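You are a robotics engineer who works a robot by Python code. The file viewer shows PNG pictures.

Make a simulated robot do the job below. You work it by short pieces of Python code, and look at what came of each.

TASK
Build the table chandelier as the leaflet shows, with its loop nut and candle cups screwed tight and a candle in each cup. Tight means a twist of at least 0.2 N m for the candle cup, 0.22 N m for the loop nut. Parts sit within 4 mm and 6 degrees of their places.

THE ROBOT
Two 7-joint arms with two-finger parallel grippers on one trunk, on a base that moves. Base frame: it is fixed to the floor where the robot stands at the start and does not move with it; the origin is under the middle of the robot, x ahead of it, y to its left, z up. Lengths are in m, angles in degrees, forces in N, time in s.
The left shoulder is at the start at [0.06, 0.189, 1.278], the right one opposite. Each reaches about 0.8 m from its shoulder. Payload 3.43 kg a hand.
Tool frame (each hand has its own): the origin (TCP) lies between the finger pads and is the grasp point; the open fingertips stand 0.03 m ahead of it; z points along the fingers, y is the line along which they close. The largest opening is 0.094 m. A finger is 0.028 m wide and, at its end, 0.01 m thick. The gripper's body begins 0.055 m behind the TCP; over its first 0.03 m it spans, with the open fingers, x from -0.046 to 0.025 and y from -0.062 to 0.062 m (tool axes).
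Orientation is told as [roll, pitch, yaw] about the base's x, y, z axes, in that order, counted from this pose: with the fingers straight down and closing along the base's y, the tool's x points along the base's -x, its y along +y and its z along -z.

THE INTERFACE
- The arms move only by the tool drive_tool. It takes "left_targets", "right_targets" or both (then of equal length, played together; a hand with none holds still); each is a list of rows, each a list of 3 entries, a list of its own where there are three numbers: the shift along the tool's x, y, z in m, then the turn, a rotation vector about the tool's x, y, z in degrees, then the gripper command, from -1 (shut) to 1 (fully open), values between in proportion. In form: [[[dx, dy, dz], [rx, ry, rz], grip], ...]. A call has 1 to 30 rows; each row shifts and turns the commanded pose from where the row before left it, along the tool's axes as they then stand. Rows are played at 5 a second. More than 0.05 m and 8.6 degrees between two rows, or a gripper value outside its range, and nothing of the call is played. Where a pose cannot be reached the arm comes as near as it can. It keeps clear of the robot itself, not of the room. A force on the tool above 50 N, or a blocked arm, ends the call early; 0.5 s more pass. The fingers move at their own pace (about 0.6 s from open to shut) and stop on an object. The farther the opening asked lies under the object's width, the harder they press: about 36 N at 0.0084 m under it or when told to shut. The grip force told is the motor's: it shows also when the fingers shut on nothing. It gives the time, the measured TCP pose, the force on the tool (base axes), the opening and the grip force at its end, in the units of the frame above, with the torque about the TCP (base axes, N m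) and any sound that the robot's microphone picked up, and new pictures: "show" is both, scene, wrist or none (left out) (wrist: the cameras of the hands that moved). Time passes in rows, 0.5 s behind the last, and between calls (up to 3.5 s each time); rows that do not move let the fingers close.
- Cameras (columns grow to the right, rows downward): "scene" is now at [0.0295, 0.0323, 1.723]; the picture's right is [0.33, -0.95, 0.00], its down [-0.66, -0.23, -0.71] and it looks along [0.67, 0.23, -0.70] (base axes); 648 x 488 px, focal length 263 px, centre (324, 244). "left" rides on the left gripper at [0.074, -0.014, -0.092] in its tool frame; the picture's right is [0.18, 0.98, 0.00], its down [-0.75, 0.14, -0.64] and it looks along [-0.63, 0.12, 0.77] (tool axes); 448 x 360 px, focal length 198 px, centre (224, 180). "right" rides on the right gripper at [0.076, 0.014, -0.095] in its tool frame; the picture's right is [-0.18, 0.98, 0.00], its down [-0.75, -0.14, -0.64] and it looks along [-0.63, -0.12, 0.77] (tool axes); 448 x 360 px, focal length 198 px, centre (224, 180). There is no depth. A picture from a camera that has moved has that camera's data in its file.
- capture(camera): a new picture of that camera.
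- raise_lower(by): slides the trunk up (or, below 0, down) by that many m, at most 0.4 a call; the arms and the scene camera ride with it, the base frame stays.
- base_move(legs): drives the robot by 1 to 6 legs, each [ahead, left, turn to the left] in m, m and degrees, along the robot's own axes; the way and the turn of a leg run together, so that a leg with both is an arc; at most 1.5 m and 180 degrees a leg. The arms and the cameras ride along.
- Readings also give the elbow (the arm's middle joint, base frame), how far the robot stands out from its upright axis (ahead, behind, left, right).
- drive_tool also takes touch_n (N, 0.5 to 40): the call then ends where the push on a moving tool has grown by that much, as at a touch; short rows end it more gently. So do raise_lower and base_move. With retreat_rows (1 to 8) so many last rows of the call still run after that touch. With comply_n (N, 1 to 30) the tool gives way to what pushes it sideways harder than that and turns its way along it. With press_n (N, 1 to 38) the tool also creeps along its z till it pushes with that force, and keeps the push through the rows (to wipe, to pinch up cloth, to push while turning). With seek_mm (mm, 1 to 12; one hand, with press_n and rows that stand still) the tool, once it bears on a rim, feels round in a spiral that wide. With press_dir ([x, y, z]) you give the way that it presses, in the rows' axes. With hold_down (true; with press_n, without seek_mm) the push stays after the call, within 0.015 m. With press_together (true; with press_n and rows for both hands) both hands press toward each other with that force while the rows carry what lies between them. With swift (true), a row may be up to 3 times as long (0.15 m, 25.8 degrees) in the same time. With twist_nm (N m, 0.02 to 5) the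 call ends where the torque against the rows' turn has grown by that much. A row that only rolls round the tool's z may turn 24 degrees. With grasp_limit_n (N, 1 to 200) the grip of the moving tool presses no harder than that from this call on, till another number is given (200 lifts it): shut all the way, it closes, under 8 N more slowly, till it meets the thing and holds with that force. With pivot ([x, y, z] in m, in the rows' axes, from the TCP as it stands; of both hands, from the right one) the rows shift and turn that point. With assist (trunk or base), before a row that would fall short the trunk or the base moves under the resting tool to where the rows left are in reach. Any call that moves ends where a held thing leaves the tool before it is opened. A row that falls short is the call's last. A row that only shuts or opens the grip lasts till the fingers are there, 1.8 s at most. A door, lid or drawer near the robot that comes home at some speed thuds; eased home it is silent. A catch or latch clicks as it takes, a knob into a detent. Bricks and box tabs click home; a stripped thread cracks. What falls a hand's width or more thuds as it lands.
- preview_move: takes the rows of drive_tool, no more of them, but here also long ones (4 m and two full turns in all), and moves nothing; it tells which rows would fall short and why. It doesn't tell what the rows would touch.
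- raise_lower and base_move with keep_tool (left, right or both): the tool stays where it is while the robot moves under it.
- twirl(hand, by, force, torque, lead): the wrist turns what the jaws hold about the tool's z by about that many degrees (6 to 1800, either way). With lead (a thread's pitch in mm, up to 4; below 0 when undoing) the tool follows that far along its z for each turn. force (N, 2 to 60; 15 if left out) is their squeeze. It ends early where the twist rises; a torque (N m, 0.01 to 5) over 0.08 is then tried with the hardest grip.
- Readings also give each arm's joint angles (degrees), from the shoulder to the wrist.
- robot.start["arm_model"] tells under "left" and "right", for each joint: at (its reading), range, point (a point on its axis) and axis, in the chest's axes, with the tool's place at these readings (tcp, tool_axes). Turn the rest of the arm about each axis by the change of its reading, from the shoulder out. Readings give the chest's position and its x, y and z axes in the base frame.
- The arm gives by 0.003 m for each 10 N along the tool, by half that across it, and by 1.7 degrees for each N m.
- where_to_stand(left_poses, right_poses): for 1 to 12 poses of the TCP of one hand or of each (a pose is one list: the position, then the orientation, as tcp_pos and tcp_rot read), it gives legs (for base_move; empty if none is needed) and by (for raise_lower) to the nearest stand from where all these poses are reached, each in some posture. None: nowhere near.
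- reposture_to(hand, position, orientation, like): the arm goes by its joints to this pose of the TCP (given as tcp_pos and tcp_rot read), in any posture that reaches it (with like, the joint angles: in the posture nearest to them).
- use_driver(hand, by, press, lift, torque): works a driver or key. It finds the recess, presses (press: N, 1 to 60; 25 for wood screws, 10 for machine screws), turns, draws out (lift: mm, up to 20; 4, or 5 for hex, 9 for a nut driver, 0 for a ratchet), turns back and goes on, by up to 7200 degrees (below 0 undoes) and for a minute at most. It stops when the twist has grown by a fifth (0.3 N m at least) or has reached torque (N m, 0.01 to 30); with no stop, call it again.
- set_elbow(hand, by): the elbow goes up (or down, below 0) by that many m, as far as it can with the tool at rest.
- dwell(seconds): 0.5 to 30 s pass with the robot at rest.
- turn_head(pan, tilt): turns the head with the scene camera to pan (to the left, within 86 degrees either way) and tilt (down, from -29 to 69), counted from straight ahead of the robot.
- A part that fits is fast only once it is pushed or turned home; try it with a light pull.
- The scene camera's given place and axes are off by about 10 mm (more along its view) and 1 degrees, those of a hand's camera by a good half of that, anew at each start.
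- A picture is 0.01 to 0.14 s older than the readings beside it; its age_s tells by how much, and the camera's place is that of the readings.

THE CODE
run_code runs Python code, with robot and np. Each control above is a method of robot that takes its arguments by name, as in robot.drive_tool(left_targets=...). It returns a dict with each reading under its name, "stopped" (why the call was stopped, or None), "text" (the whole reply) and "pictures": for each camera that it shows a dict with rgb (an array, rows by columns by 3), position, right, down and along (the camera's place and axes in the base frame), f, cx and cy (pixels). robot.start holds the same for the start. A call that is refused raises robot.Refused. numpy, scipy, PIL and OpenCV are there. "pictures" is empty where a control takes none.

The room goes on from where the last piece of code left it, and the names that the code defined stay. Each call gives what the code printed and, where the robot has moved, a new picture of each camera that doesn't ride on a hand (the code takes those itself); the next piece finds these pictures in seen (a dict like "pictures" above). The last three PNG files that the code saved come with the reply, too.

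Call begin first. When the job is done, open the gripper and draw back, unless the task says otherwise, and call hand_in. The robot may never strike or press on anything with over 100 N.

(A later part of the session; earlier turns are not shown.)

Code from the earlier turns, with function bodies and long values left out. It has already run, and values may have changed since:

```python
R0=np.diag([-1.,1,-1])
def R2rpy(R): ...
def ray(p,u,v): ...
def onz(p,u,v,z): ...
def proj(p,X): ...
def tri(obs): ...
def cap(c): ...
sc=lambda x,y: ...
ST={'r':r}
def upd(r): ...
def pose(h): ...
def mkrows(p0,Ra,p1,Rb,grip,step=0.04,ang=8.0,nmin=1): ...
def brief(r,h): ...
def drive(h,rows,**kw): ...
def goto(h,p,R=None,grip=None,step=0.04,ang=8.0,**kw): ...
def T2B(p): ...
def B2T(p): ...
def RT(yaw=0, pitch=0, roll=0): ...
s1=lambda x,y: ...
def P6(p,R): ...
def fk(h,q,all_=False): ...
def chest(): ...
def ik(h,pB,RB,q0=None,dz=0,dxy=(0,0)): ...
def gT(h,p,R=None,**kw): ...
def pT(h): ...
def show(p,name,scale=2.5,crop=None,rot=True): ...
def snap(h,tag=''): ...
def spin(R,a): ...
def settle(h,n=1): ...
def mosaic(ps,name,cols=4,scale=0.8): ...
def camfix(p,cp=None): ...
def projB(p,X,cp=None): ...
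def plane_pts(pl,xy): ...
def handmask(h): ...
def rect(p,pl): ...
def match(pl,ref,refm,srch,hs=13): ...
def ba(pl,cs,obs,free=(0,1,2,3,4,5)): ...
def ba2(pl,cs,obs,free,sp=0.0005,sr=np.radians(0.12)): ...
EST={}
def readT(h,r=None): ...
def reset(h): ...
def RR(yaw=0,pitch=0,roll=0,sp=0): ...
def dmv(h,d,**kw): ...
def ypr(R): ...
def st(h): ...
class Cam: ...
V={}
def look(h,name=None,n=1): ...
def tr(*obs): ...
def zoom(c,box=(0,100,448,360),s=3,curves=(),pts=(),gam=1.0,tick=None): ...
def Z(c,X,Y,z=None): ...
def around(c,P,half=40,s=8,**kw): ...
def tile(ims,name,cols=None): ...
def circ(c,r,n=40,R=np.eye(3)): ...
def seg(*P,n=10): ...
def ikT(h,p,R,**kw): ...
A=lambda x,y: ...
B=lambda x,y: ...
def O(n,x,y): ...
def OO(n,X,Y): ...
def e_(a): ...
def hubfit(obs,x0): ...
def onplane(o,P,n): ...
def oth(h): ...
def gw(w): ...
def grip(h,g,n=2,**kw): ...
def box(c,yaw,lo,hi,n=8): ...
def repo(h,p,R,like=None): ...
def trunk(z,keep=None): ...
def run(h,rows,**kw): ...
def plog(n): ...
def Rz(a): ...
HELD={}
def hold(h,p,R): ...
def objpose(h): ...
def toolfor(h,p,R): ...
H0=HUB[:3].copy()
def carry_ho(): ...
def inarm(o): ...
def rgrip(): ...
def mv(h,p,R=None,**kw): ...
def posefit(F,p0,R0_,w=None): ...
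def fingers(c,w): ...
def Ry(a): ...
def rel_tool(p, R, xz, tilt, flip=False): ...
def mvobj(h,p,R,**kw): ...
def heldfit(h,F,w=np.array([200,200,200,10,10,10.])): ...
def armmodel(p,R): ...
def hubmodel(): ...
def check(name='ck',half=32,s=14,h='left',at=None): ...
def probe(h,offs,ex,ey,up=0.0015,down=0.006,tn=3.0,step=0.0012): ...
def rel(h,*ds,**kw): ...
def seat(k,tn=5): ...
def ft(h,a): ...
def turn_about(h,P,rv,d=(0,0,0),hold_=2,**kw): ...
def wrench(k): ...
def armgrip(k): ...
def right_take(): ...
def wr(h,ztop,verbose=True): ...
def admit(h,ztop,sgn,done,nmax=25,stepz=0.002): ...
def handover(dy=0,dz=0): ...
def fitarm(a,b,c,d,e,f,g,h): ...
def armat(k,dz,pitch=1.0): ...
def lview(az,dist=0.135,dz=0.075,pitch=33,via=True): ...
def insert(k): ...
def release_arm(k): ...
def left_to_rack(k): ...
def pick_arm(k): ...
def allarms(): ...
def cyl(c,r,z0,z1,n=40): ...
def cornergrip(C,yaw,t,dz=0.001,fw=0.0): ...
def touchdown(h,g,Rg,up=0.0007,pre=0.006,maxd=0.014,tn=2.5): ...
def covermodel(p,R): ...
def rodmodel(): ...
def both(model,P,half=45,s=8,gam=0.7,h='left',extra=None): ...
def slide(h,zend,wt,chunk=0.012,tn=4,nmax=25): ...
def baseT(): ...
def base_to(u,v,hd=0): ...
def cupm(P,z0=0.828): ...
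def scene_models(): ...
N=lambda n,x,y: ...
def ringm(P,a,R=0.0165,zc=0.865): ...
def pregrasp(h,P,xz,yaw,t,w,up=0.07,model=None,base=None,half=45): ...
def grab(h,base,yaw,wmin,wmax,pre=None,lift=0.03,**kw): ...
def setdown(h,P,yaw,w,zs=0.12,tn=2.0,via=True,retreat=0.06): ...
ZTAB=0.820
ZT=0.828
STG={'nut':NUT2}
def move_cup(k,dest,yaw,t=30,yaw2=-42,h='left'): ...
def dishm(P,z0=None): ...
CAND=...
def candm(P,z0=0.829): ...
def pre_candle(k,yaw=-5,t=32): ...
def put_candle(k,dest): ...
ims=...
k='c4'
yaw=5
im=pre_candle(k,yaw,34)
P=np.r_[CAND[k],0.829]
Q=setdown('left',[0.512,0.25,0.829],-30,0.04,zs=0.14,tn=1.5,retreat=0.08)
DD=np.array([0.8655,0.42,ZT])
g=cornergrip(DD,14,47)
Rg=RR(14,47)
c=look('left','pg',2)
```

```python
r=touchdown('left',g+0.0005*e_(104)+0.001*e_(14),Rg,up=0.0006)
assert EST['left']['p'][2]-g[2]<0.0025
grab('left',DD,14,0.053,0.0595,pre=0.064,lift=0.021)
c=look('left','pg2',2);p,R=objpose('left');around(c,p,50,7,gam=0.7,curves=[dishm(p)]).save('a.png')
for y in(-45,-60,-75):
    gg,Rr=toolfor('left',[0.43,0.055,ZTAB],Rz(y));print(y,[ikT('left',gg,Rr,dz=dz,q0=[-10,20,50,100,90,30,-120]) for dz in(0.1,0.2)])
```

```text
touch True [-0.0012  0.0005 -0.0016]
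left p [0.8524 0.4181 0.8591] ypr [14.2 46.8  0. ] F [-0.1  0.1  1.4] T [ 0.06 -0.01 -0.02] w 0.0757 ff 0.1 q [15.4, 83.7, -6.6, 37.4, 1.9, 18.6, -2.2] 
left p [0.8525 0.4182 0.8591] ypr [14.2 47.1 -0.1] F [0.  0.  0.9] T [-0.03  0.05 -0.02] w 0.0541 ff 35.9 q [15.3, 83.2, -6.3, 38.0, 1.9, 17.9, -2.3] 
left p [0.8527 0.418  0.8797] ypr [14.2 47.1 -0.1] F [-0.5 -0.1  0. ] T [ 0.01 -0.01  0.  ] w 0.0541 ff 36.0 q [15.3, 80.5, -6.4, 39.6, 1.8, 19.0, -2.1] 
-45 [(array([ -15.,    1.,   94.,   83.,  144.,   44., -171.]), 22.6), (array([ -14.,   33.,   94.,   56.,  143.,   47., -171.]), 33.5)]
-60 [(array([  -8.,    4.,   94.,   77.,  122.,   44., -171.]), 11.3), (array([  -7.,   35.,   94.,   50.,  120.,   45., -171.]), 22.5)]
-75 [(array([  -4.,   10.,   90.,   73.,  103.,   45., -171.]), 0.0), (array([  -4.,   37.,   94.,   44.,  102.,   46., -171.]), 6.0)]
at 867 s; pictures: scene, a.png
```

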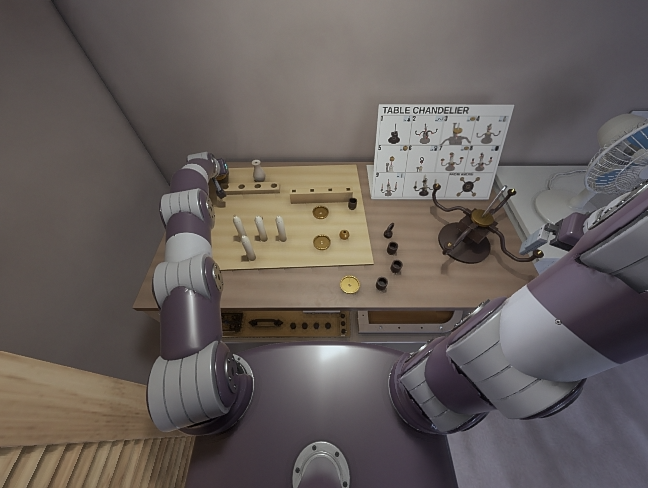

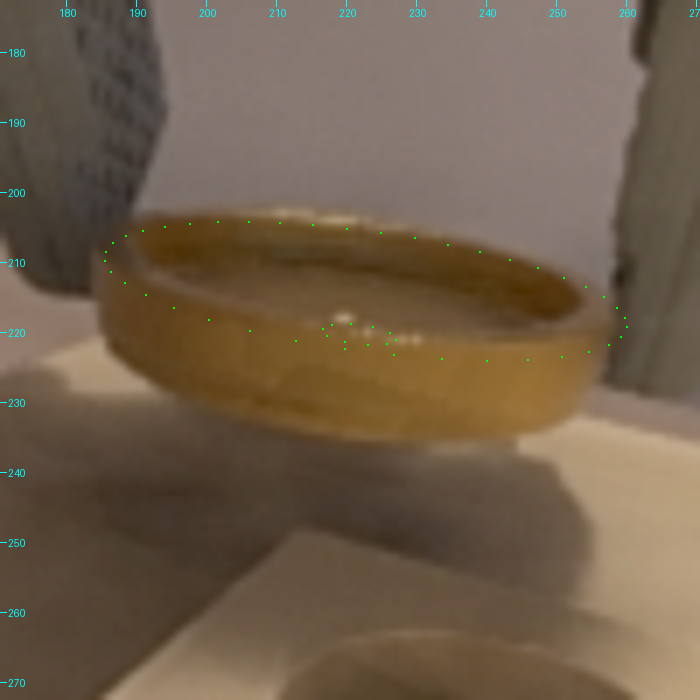

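```python
c=V['pg2'];HELD['left']=(HELD['left'][0]*np.array([1,0,1]),HELD['left'][1])
r=dmv('left',[0,0,0.04],step=0.015)
Q=setdown('left',[0.742,0.41,ZT],0,0.074,zs=0.06,retreat=0.04);st('left')
def dishm(P,z0=None):
    z0=P[2] if z0 is None else z0
    return np.vstack([circ([P[0],P[1],z0+0.0092],0.028,40),circ([P[0],P[1],z0+0.002],0.0033,10)])
r=trunk(1.16)
r=mv('left',cornergrip([*Q[:2],ZT],0,24)+[0,0,0.04],RR(0,24),step=0.02,hold=1);st('left')
c=look('left','pg',2);around(c,Q,50,8,gam=0.7,curves=[dishm(Q,ZT)]).save('a.png')
```

```text
touch True [0.7412 0.4106 0.8282] [ 0.1 -0.4  0.2]
left p [0.7284 0.4104 0.8982] ypr [ 0.2 47.1  0.3] F [-0.4 -0.2  1.6] T [-0.    0.01 -0.02] w 0.0745 ff 0.0 q [22.7, 29.2, 52.6, 49.0, 75.8, 16.4, -90.6] 
left p [0.741  0.4124 0.9033] ypr [-0.  23.9 -0.3] F [-0.4  0.7  0. ] T [-0.    0.01 -0.01] w 0.0745 ff 0.1 q [20.0, 68.5, 4.5, 55.5, 16.3, 29.9, -32.2]
at 880 s; pictures: scene, a.png
```

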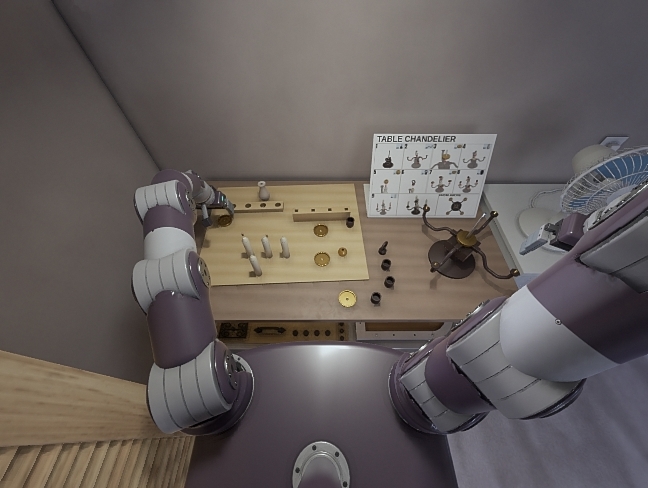

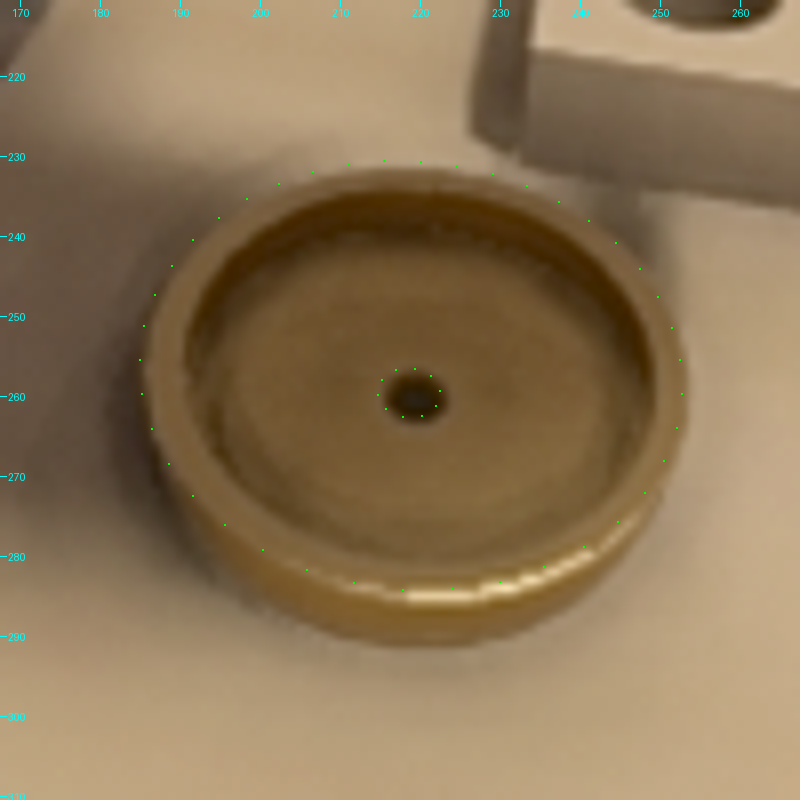

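```python
DD2=np.array([Q[0]-0.0006,Q[1]-0.0005,ZT]);g=cornergrip(DD2,0,24,fw=0.005)
r=touchdown('left',g,RR(0,24),up=0.0006)
grab('left',DD2,0,0.053,0.0595,pre=0.064,lift=0.021)
gg,Rr=toolfor('left',[0.425,0.052,ZTAB],Rz(-70));print(ikT('left',gg,Rr,q0=[-10,20,50,100,60,30,-120]))
STG['dD']=Q=setdown('left',[0.425,0.052,ZTAB],-70,0.072,zs=0.17);st('left')
tile([around(V[n],Q,50,5,gam=0.7,curves=[dishm(Q)]) for n in('sd0','sd2')],'a.png')
```

```text
touch True [-0.0004 -0.0008 -0.002 ]
left p [0.7357 0.4091 0.8624] ypr [-0.2 23.9  0.2] F [-1.  -0.7  0.3] T [ 0.01 -0.01 -0.03] w 0.0745 ff 0.0 q [19.6, 72.0, 6.3, 54.3, 17.6, 25.7, -33.8] 
left p [0.7357 0.409  0.8622] ypr [ 0.2 24.1  0.3] F [-0.1 -0.1  0.2] T [0.02 0.01 0.02] w 0.0544 ff 36.0 q [19.5, 71.6, 6.6, 54.7, 17.7, 24.9, -33.4] 
left p [0.7358 0.4089 0.8826] ypr [ 0.2 24.1  0.3] F [-0.4  0.1  0.5] T [ 0.01 -0.01 -0.01] w 0.0544 ff 35.9 q [19.6, 69.0, 6.4, 56.3, 17.0, 26.1, -32.7] 
(array([ -21.,   -2.,   90.,   76.,   91.,   18., -137.]), 0.0)
touch True [0.4247 0.052  0.8199] [-69.8   0.4  -0.2]
left p [0.4221 0.0571 0.9141] ypr [-69.5  24.3   0.1] F [-0.9  0.5 -0.7] T [-0.04  0.    0.  ] w 0.0721 ff 0.1 q [-20.6, -5.3, 73.4, 93.0, 83.6, 18.0, -128.9]
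at 903 s; pictures: scene, a.png
```

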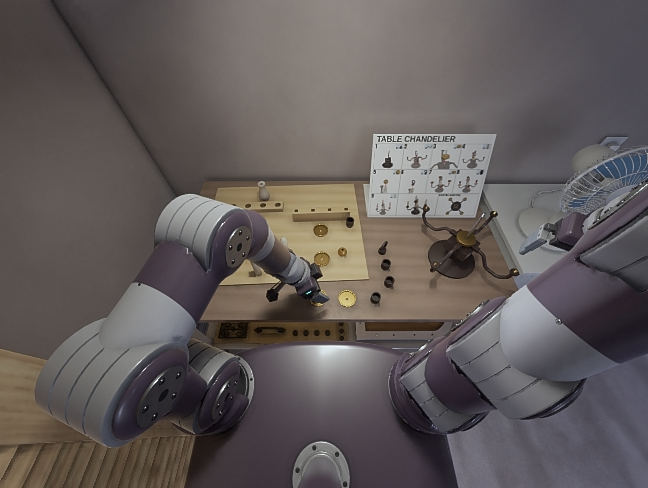

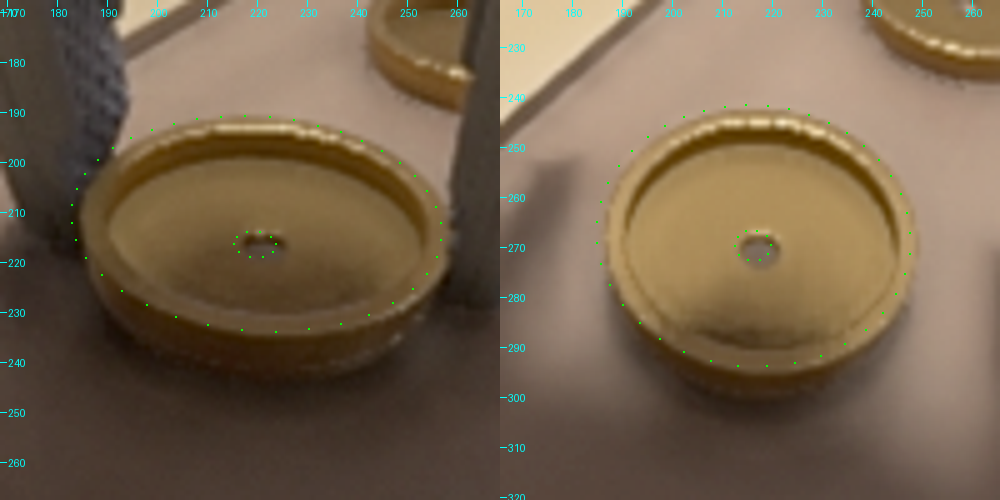

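```python
r=dmv('left',[0,0,0.12])
r=mv('left',[0.60,0.12,1.10],RR(-40,24))
r=mv('left',[0.76,0.26,1.07],RR(-5,35),grip=gw(0.064));st('left')
r=trunk(1.08)
VS=np.array([0.8622,0.2703,ZT])
r=mv('left',[0.815,0.27,0.925],RR(0,42),step=0.02,hold=2,touch_n=5);st('left')
c=look('left','v1',3)
prof=[(0,0.012),(0.012,0.018),(0.024,0.021),(0.04,0.017),(0.065,0.0095),(0.079,0.0145)]
def vasem(p,R=np.eye(3)): return [p+np.vstack([circ([0,0,z],rr,24) for z,rr in prof]+[circ([0,0,prof[-1][0]],0.004,10)])@R.T]
around(c,VS+[0,0,0.04],60,9,gam=0.7,curves=vasem(VS)).save('a.png')
```

```text
left p [0.7611 0.2573 1.07  ] ypr [-5.1 34.7 -0.2] F [ 0.3  1.  -0.4] T [0.01 0.02 0.03] w 0.0639 ff 0.1 q [4.6, 43.4, 6.5, 72.1, 13.5, 24.3, -19.9] 
left p [0.8169 0.2724 0.9233] ypr [-0.3 42.3  0. ] F [-0.6 -0.  -0.1] T [ 0.02 -0.03 -0.02] w 0.0639 ff 0.0 q [4.9, 58.8, 4.3, 62.0, 14.0, 13.1, -17.1]
at 913 s; pictures: scene, a.png
```

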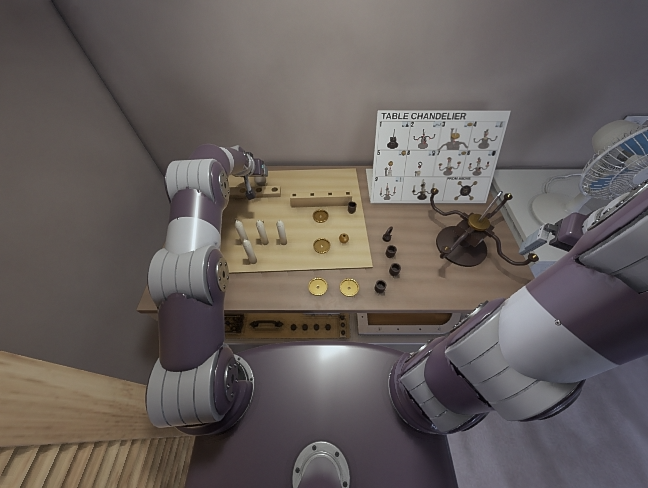

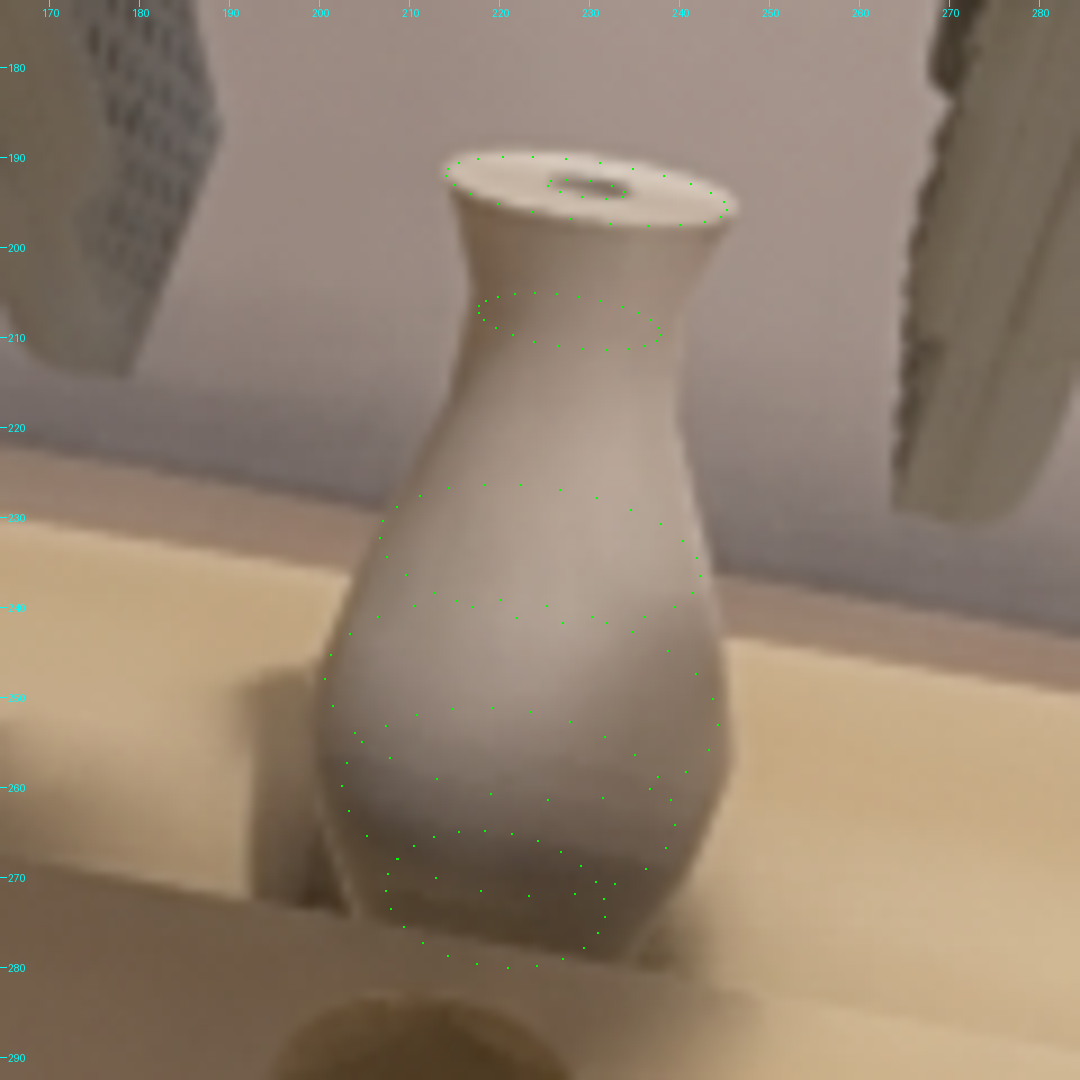

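```python
prof=[(0,0.0145),(0.022,0.0222),(0.04,0.018),(0.066,0.0112),(0.0795,0.015)]
VS=np.array([0.8622,0.2700,ZT])
im=pregrasp('left',VS+[0,0,0.022],(0.003,0.022),0,42,0.064,up=0.045,model=vasem(VS),half=70)
grab('left',VS,0,0.040,0.047,pre=0.051,lift=0.036)
c=look('left','pg2',2);p,R=objpose('left');tile([im.resize((700,700)),around(c,p+[0,0,0.022],70,5,gam=0.7,curves=vasem(p,R))],'a.png')
```

```text
left p [0.8498 0.2703 0.8678] ypr [ 0.2 42.2  0.2] F [ 0.3 -0.6 -0.4] T [0.01 0.02 0.01] w 0.0639 ff 0.1 q [4.2, 75.4, -0.5, 45.6, 7.8, 17.4, -10.1] 
err [ 0.0001  0.0003 -0.0005]
left p [0.8499 0.2702 0.8678] ypr [ 0.5 42.  -0.4] F [ 1.  -0.3  0.2] T [ 0.04 -0.01 -0.01] w 0.0446 ff 35.6 q [4.3, 75.6, -0.6, 45.2, 8.6, 18.0, -10.6] 
left p [0.8493 0.2695 0.9035] ypr [ 0.5 41.9 -0.3] F [-0.2 -0.5  0.3] T [-0.02  0.    0.  ] w 0.0446 ff 35.4 q [4.3, 71.1, -0.9, 47.7, 7.6, 20.3, -9.6]
at 922 s; pictures: scene, a.png
```

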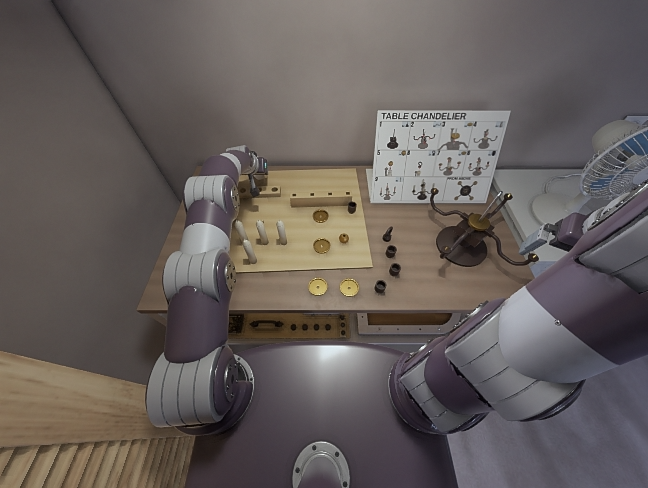

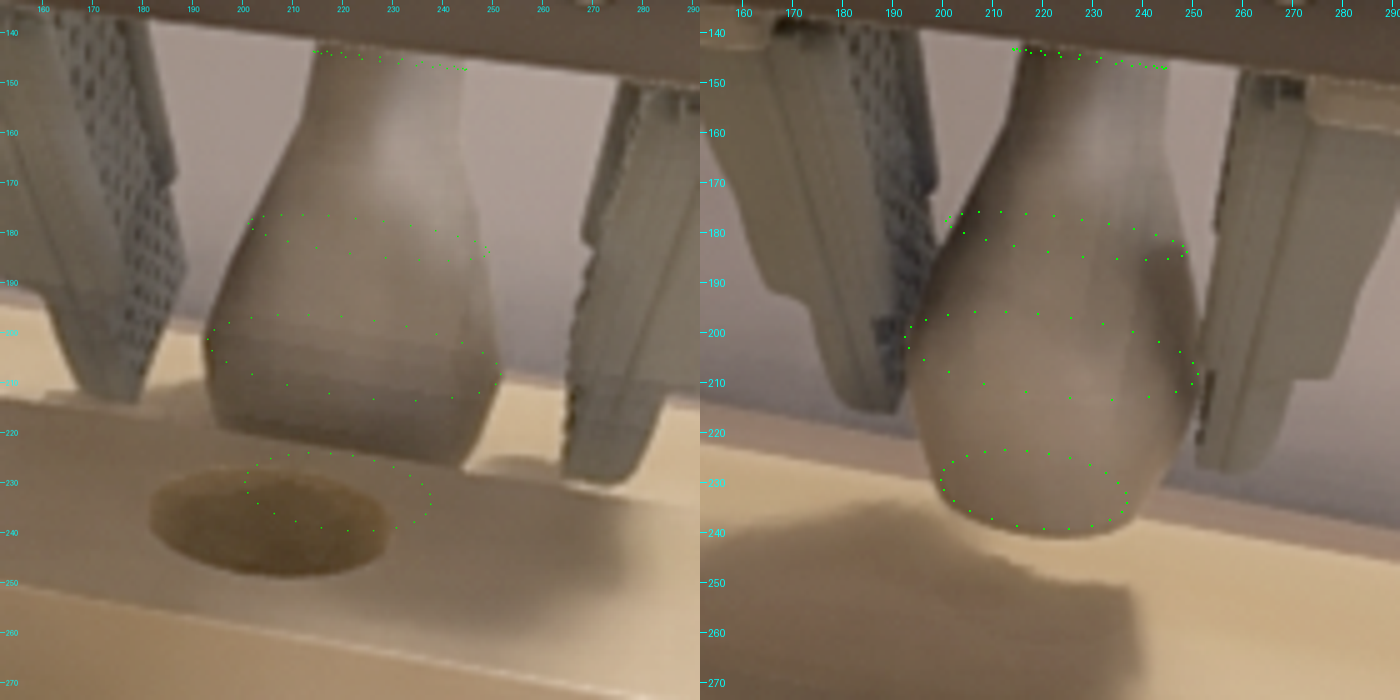

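```python
r=dmv('left',[-0.02,0,0.06],step=0.02)
r=trunk(1.2)
r=mv('left',[0.68,0.16,1.12],RR(-45,42),step=0.025,ang=4);st('left')
r=trunk(1.26)
r=base_to(0.078,-0.148);st('left');st('right')
ROD=np.array([0.5652,-0.4110,1.060])
r=mvobj('left',[0.58,-0.25,1.10],Rz(-75),step=0.025,ang=4)
r=mvobj('left',ROD+[0,0,0.025],Rz(-80),step=0.02,ang=4);st('left')
P=H0+0.14*e_(225)+[0,0,0.19]
r=mv('right',P+[-0.03,-0.04,0.05],RR(20,20));r=mv('right',P,RR(45,32),hold=1);st('right')
r=mvobj('left',ROD+[0,0,0.007],Rz(-80),step=0.006,hold=2,touch_n=2);st('left')
both(vasem,ROD+[0,0,0.025],55,7)
p,R=objpose('left');print(p-ROD,ypr(R@R0))
```

```text
left p [0.6771 0.16   1.1201] ypr [-45.6  42.4   0.4] F [-0.5  0.4  0.2] T [-0.01 -0.02  0.01] w 0.0446 ff 36.0 q [3.9, 23.3, 25.9, 81.1, 61.6, 35.0, -96.7] 
base [ 0.0797 -0.1477  0.    ] None [0.638, 0.261, 0.277, 0.534]
left p [ 0.6748 -0.0275  1.1835] ypr [-45.1  42.1   0.5] F [-0.2 -0.2 -0.1] T [-0.03 -0.04 -0.03] w 0.0446 ff 35.6 q [3.9, 24.1, 24.4, 82.2, 61.8, 34.7, -97.0] 
right p [ 0.3645 -0.6213  1.2702] ypr [-29.8  14.7  -0.2] F [-0.3 -1.3 -1.4] T [-0.    0.01  0.01] w 0.0938 ff 0.2 q [55.5, 2.6, 4.1, 113.3, 8.6, 46.9, -30.9] 
left p [ 0.5637 -0.398   1.1235] ypr [-79.   42.2  -0.4] F [-0.7  0.5 -0.7] T [ 0.04  0.04 -0.02] w 0.0446 ff 35.9 q [-37.2, 42.7, 21.5, 64.3, 59.3, 32.0, -88.7] 
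right p [ 0.4659 -0.5107  1.1131] ypr [44.8 32.3 -0.1] F [-0.4  0.8 -0.2] T [ 0.02 -0.03 -0.01] w 0.0938 ff 0.1 q [45.4, 18.2, 25.7, 105.8, 51.5, 43.0, -132.7] 
left p [ 0.5641 -0.3988  1.1067] ypr [-79.8  41.8  -0.3] F [ 0.3 -0.3 -1. ] T [0.02 0.01 0.01] w 0.0446 ff 35.6 q [-37.3, 44.7, 22.1, 62.7, 59.9, 31.6, -90.2] 
[0.0008 0.0002 0.0069] [-80.2  -0.2   0.1]
at 941 s; pictures: scene, a.png
```

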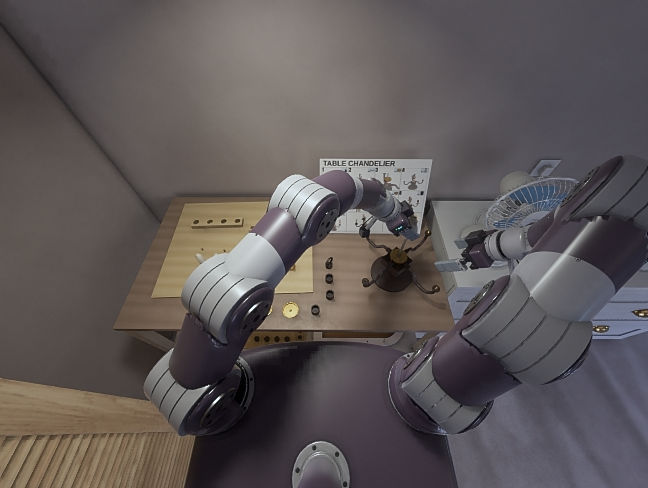

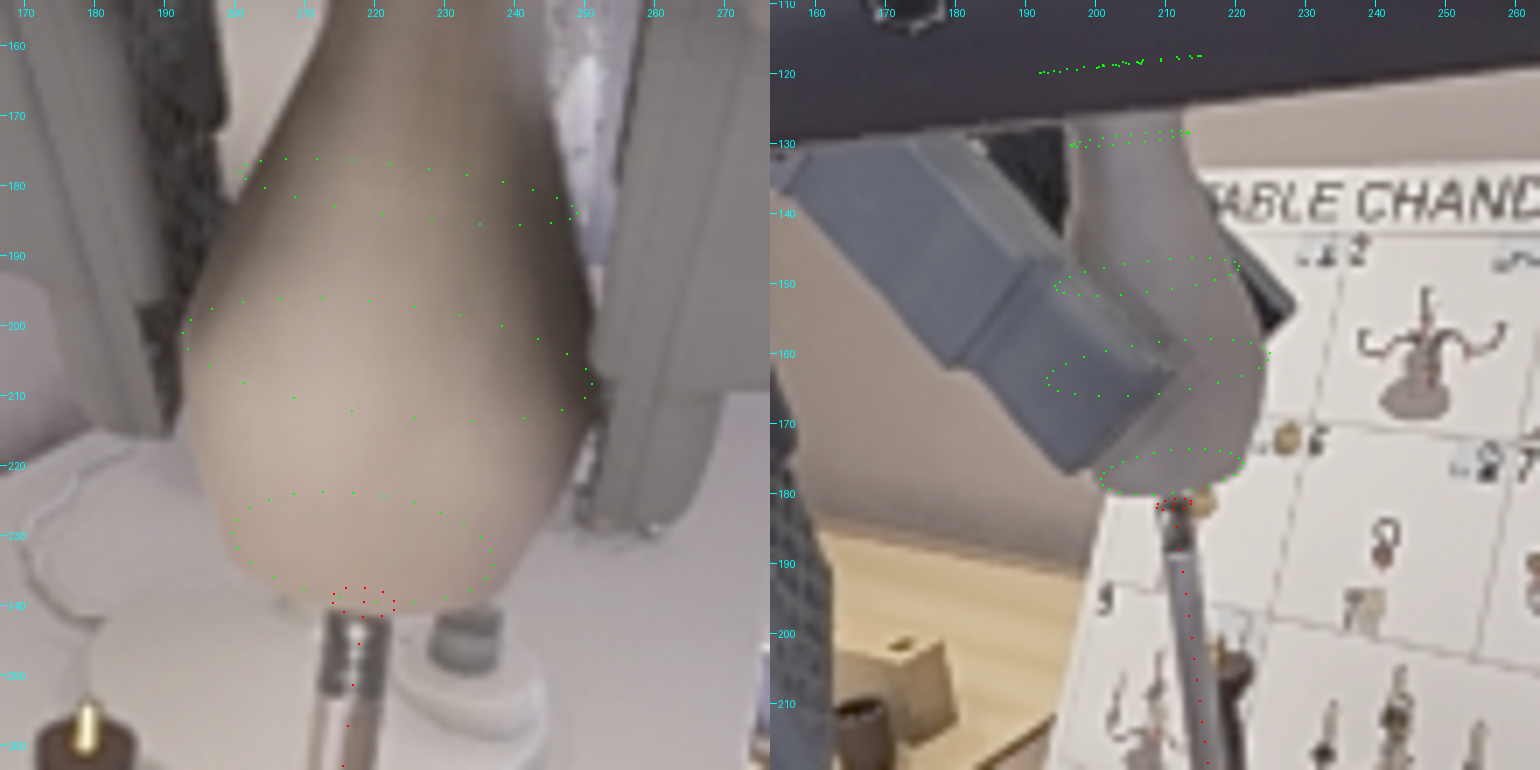

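```python
r=rel('left',[-0.0006,-0.0002,0],[0,0,0])
r=rel('left',*[[0,0,-0.001]]*22,[0,0,0],touch_n=2);st('left');print(objpose('left')[0]-ROD)
both(vasem,ROD+[0,0,0.015],55,7)
```

```text
left p [ 0.5634 -0.3996  1.0964] ypr [-79.9  41.8  -0.1] F [ 3.2  0.5 -0.6] T [ 0.03 -0.11 -0.01] w 0.0446 ff 36.1 q [-37.6, 45.2, 23.2, 62.2, 61.5, 30.8, -91.9] stopped in row 13 (left hand): the force on the tool changed by as much as was asked; the commanded pose now lies on the row's line, as far along as the tool got
[ 0.0002 -0.0006 -0.0034]
at 944 s; pictures: scene, a.png
```

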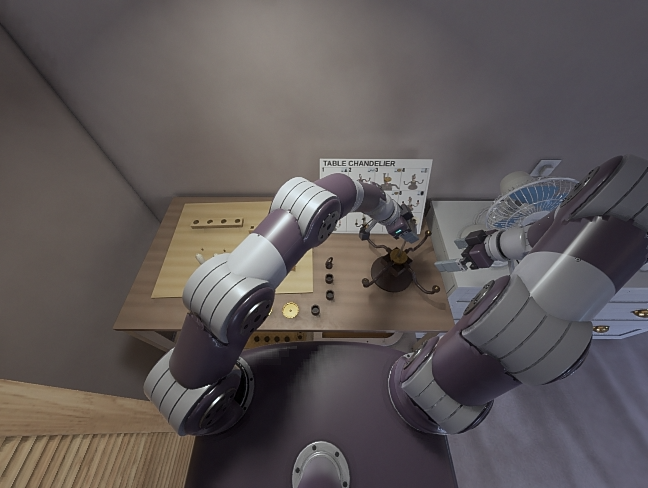

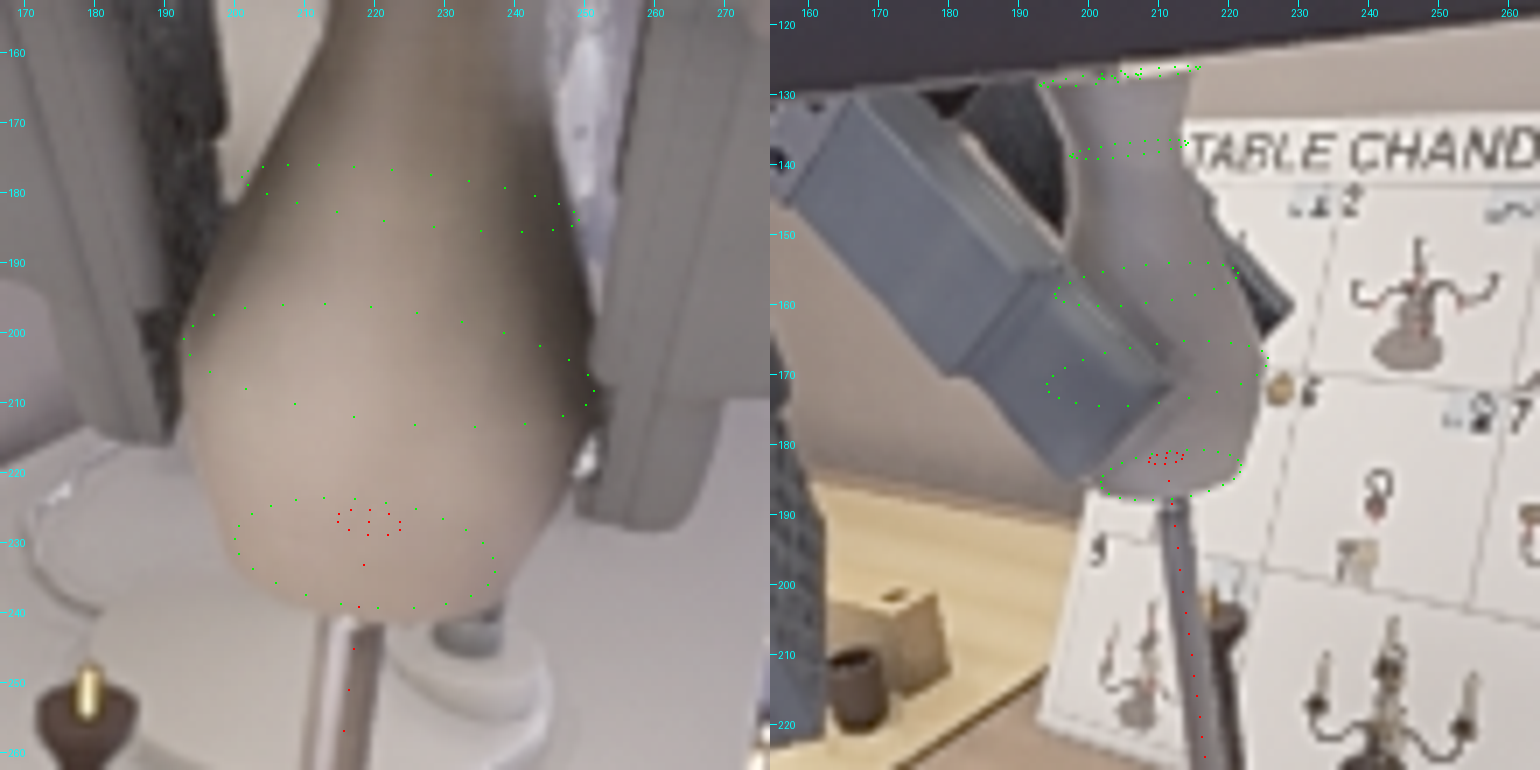

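```python
r=rel('left',[0.0007,0.0001,0],[0,0,0])
ok=slide('left',0.9455,0.8,chunk=0.008,nmax=30);print(ok);st('left')
both(vasem,objpose('left')[0]+[0,0,0.03],60,6.4)
```

```text
z-zend 103.5 [ 1.1 -0.4  1.6] 
z-zend 95.3 [ 0.6 -0.4 -0.2] 
z-zend 87.5 [-0.1 -0.3 -0.5] 
z-zend 79.4 [ 1.2  0.1 -0.1] 
z-zend 71.6 [ 0.5 -0.4 -0.6] 
z-zend 63.4 [ 0.2 -0.2 -0.7] 
z-zend 55.2 [ 0.3 -0.  -0.2] 
z-zend 47.3 [-0.  -0.1 -0.4] 
z-zend 39.4 [ 0.1 -0.2 -0.3] 
z-zend 31.3 [-0.3  0.1 -0.1] 
z-zend 23.6 [-0.4  0.8 -0.3] 
z-zend 15.3 [-0.1  0.8 -0.4] 
z-zend 7.6 [-0.1  2.1  0.1] 
z-zend 0.1 [ 0.8 -0.2  2.4] 
z-zend 0.7 [-1.6  1.6  8.6] stop
True
left p [ 0.5649 -0.4008  0.986 ] ypr [-79.8  41.9  -0.3] F [ 0.2 -0.8  1. ] T [-0.03  0.01 -0.02] w 0.0446 ff 36.0 q [-37.4, 58.1, 30.3, 49.1, 73.2, 28.4, -105.4] stopped in row 4 (left hand): the force on the tool changed by as much as was asked; the commanded pose now lies on the row's line, as far along as the tool got
at 970 s; pictures: scene, a.png
```

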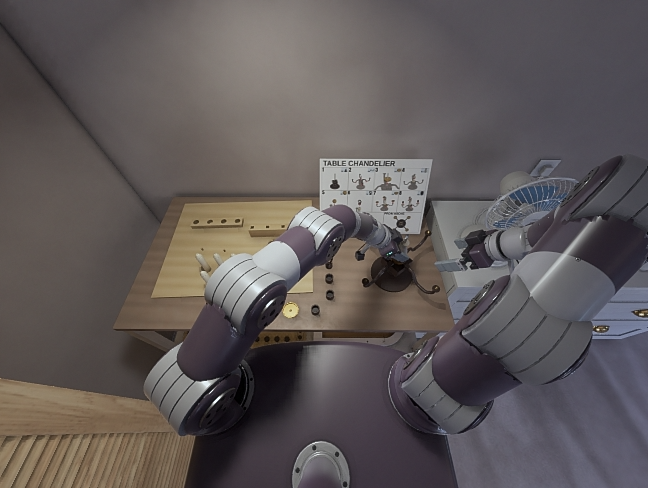

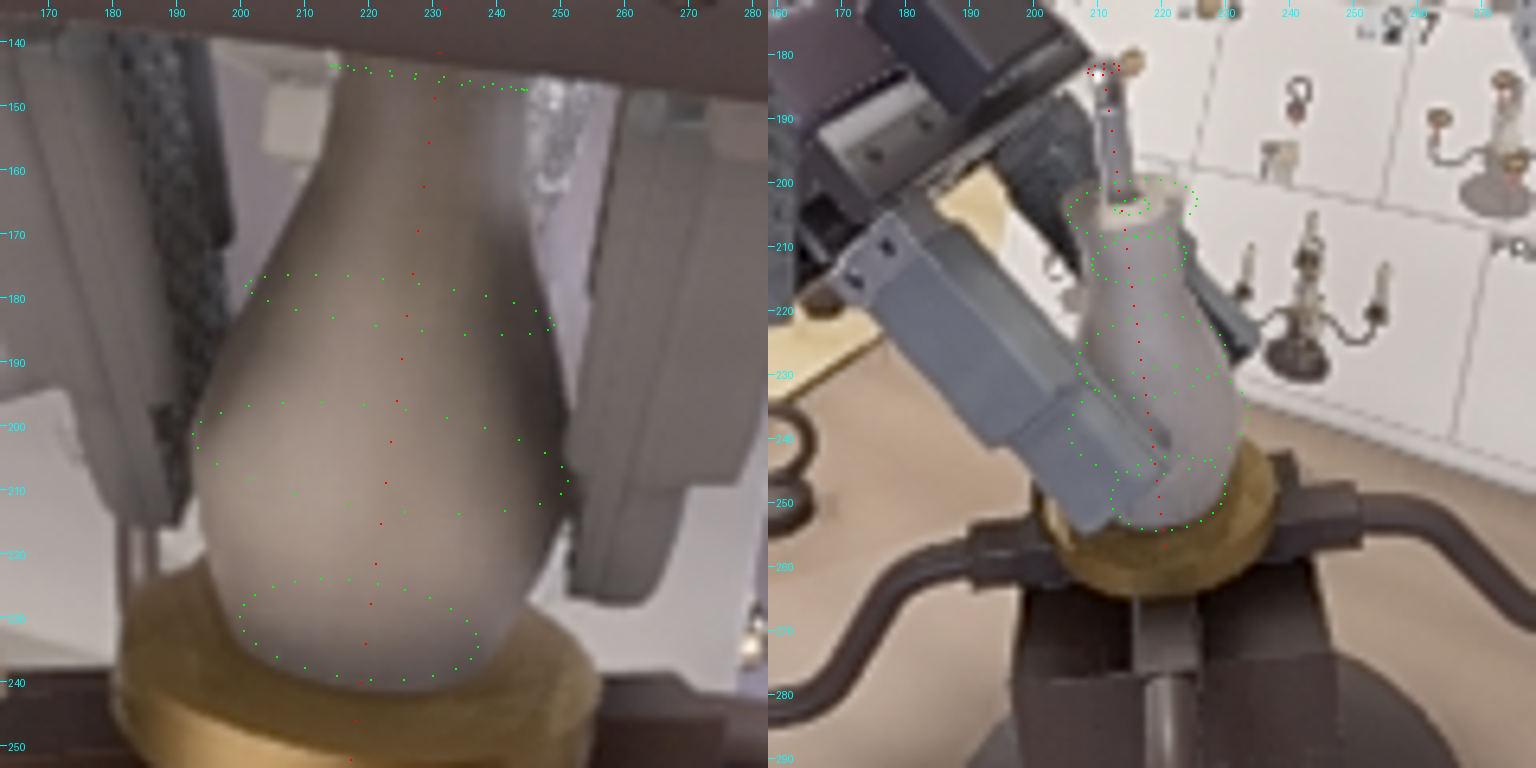

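```python
r=grip('left',gw(0.064),3)
e=EST['left'];r=mv('left',e['p']-0.06*e['R'][:,2],step=0.015);r=mv('left',[0.56,-0.2,1.08],RR(-70,35))
c=look('right','vsd',2);i0=around(c,H0+[0,0,0.06],60,5,gam=0.6)
BL=np.array([0.5862,-0.0319,ZT])
def ballm(p,R=np.eye(3)): return [p+np.vstack([circ([0,0,0.0135+z],np.sqrt(0.016**2-z*z),24) for z in(-0.0135,0,0.0135)]+[circ([0,0,0.027],0.004,10)])@R.T]
r=mv('left',BL+[-0.03,0.02,0.16],RR(-45,30),grip=gw(0.05));st('left')
im=pregrasp('left',BL+[0,0,0.0135],(0.006,0.024),-45,30,0.05,model=ballm(BL),half=43)
tile([i0,im],'a.png')
```

```text
left p [ 0.5562 -0.0122  0.9883] ypr [-45.   29.7   0.3] F [0.1 0.7 0.9] T [0.02 0.01 0.02] w 0.0498 ff 0.1 q [2.9, 15.8, 67.4, 73.8, 85.7, 21.4, -129.2] 
left p [ 0.5818 -0.0274  0.8647] ypr [-45.1  30.    0.3] F [ 0.   0.  -0.4] T [ 0.01 -0.01 -0.02] w 0.0498 ff 0.2 q [0.5, 43.7, 69.6, 46.7, 96.0, 21.0, -137.7] 
err [ 0.0004 -0.0003 -0.0006]
at 981 s; pictures: scene, a.png
```

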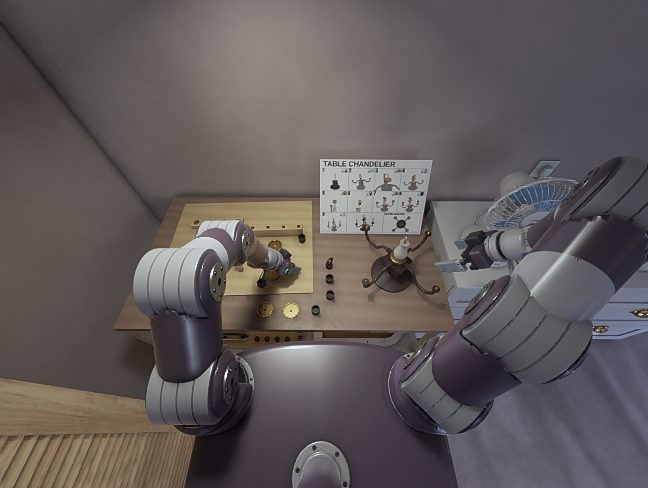

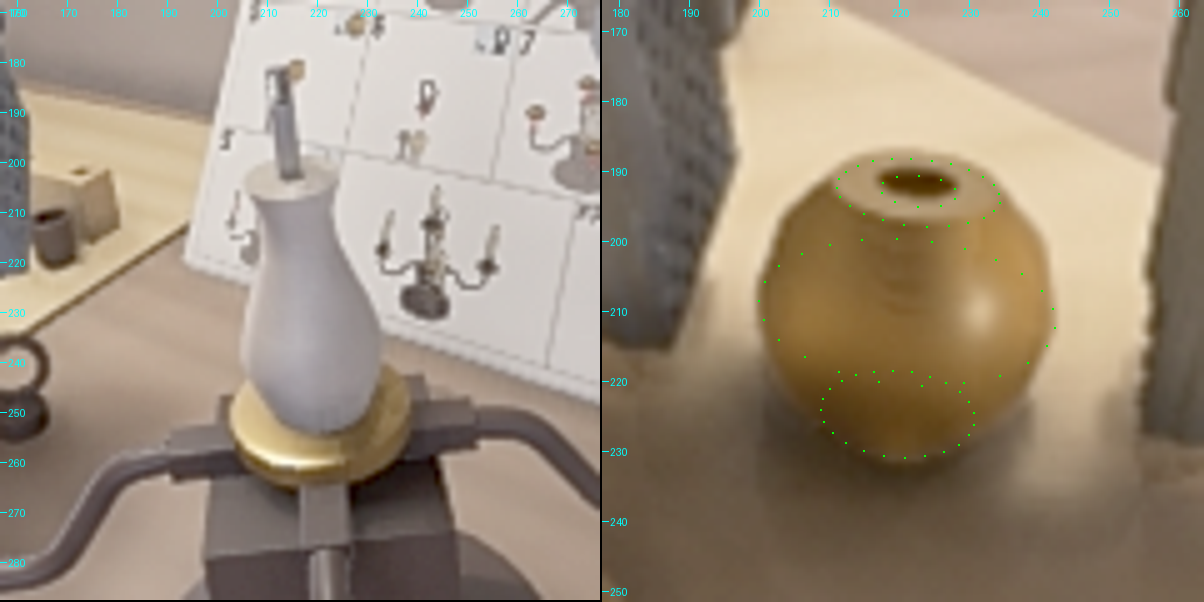

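```python
grab('left',BL,-45,0.029,0.0345,pre=0.038,lift=0.021)
r=dmv('left',[0,0,0.12],step=0.03)
r=mvobj('left',[0.58,-0.22,1.09],Rz(-65),step=0.03,ang=4)
r=mvobj('left',ROD+[0,0,0.025],Rz(-70),step=0.02,ang=4);st('left')
r=mvobj('left',ROD+[0,0,0.007],Rz(-70),step=0.006,hold=2,touch_n=2);st('left')
both(ballm,ROD+[0,0,0.012],35,11)
p,R=objpose('left');print(p-ROD,ypr(R@R0))
```

```text
left p [ 0.5818 -0.0274  0.8651] ypr [-44.9  30.2  -0.1] F [-0.6 -0.9  1.5] T [-0.02  0.    0.  ] w 0.0312 ff 36.0 q [0.7, 43.8, 69.3, 46.9, 95.6, 21.2, -137.4] 
left p [ 0.5815 -0.0275  0.8863] ypr [-44.9  30.1  -0.1] F [ 0.5 -1.  -1.9] T [ 0.    0.   -0.01] w 0.0312 ff 36.3 q [0.7, 38.8, 69.8, 50.8, 94.2, 21.1, -135.8] 
left p [ 0.5629 -0.4038  1.1194] ypr [-70.  30.   0.] F [-0.9 -0.1 -1.1] T [-0.    0.01 -0.03] w 0.0312 ff 35.4 q [-41.9, 48.4, 12.6, 62.7, 26.6, 32.0, -47.7] 
left p [ 0.5627 -0.4056  1.1035] ypr [-70.  30.   0.] F [ 0.   0.  -1.3] T [ 0.    0.02 -0.02] w 0.0312 ff 36.0 q [-42.2, 49.8, 13.3, 62.1, 27.6, 30.5, -48.7] 
[-0.0004 -0.0004  0.0064] [-70.   -0.2   0.1]
at 992 s; pictures: scene, a.png
```

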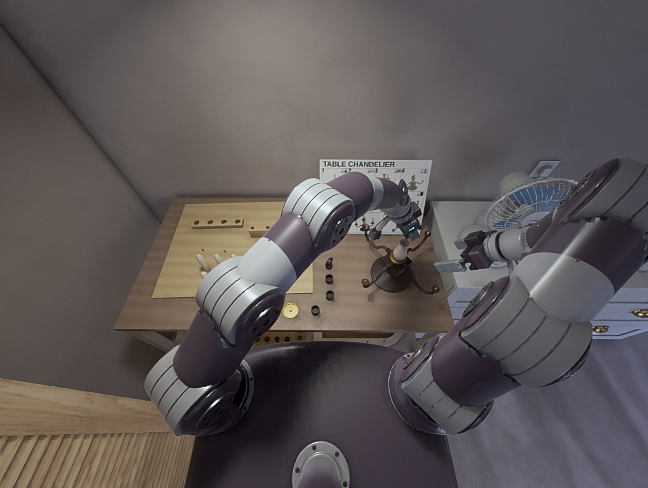

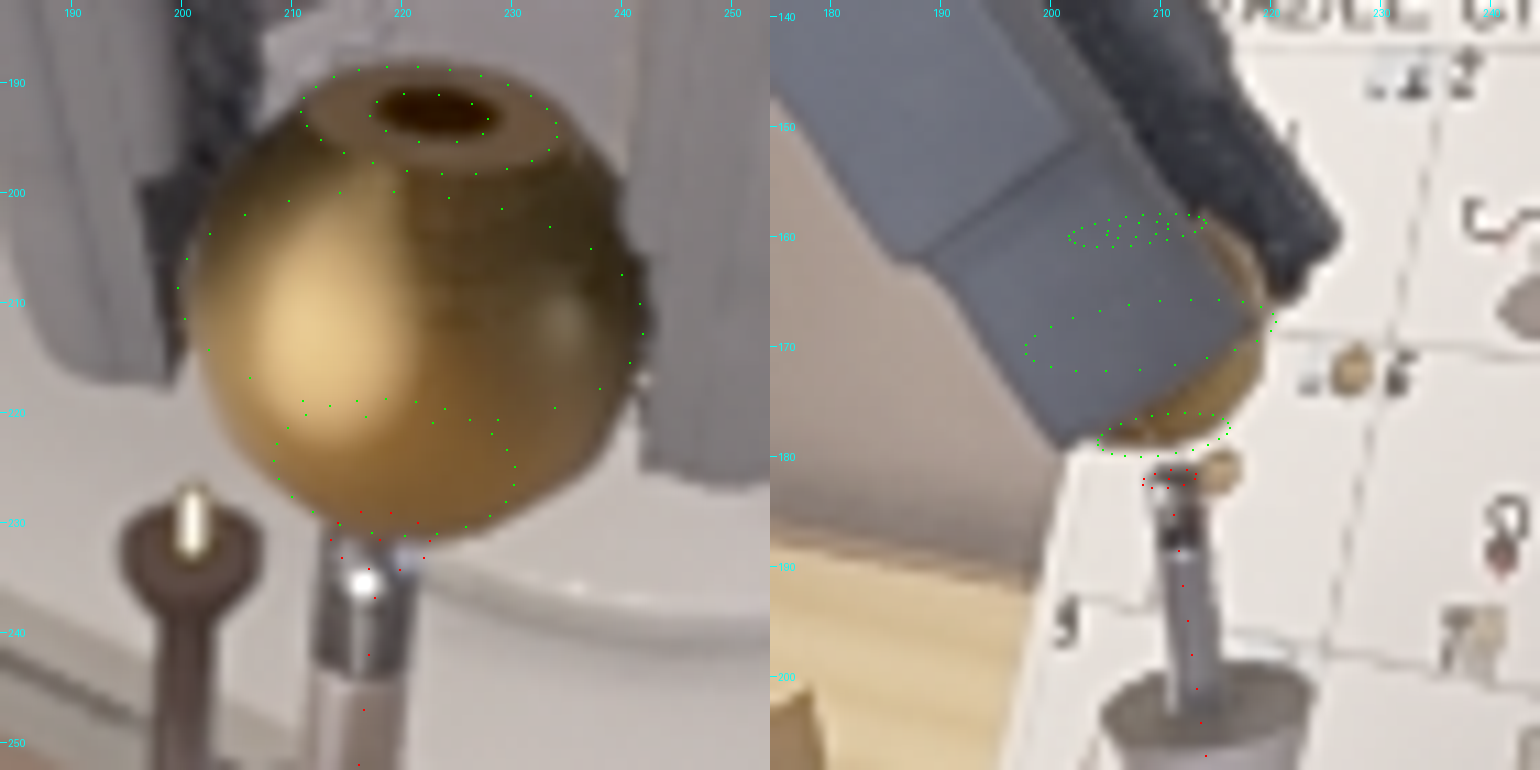

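```python
import inspect
print(objpose('left'))
```

```text
(array([ 0.5648, -0.4114,  1.0664]), array([[ 0.3412,  0.94  , -0.0002],
       [-0.94  ,  0.3412, -0.0038],
       [-0.0035,  0.0015,  1.    ]]))
at 992 s; pictures: none, as the robot has not moved
```

```python
r=rel('left',[0.0009,-0.0004,-0.002],[0,0,-0.002],[0,0,0],[0,0,0],touch_n=2);st('left');print(objpose('left')[0]-ROD)
both(ballm,ROD+[0,0,0.004],half=35,s=10)
```

```text
left p [ 0.5637 -0.4063  1.0996] ypr [-70.  30.   0.] F [ 0.3  0.1 -1.5] T [ 0.02  0.02 -0.04] w 0.0312 ff 36.1 q [-42.1, 50.3, 13.4, 61.7, 27.8, 30.4, -49.0] 
[ 0.0006 -0.0011  0.0025]
at 993 s; pictures: scene, a.png
```

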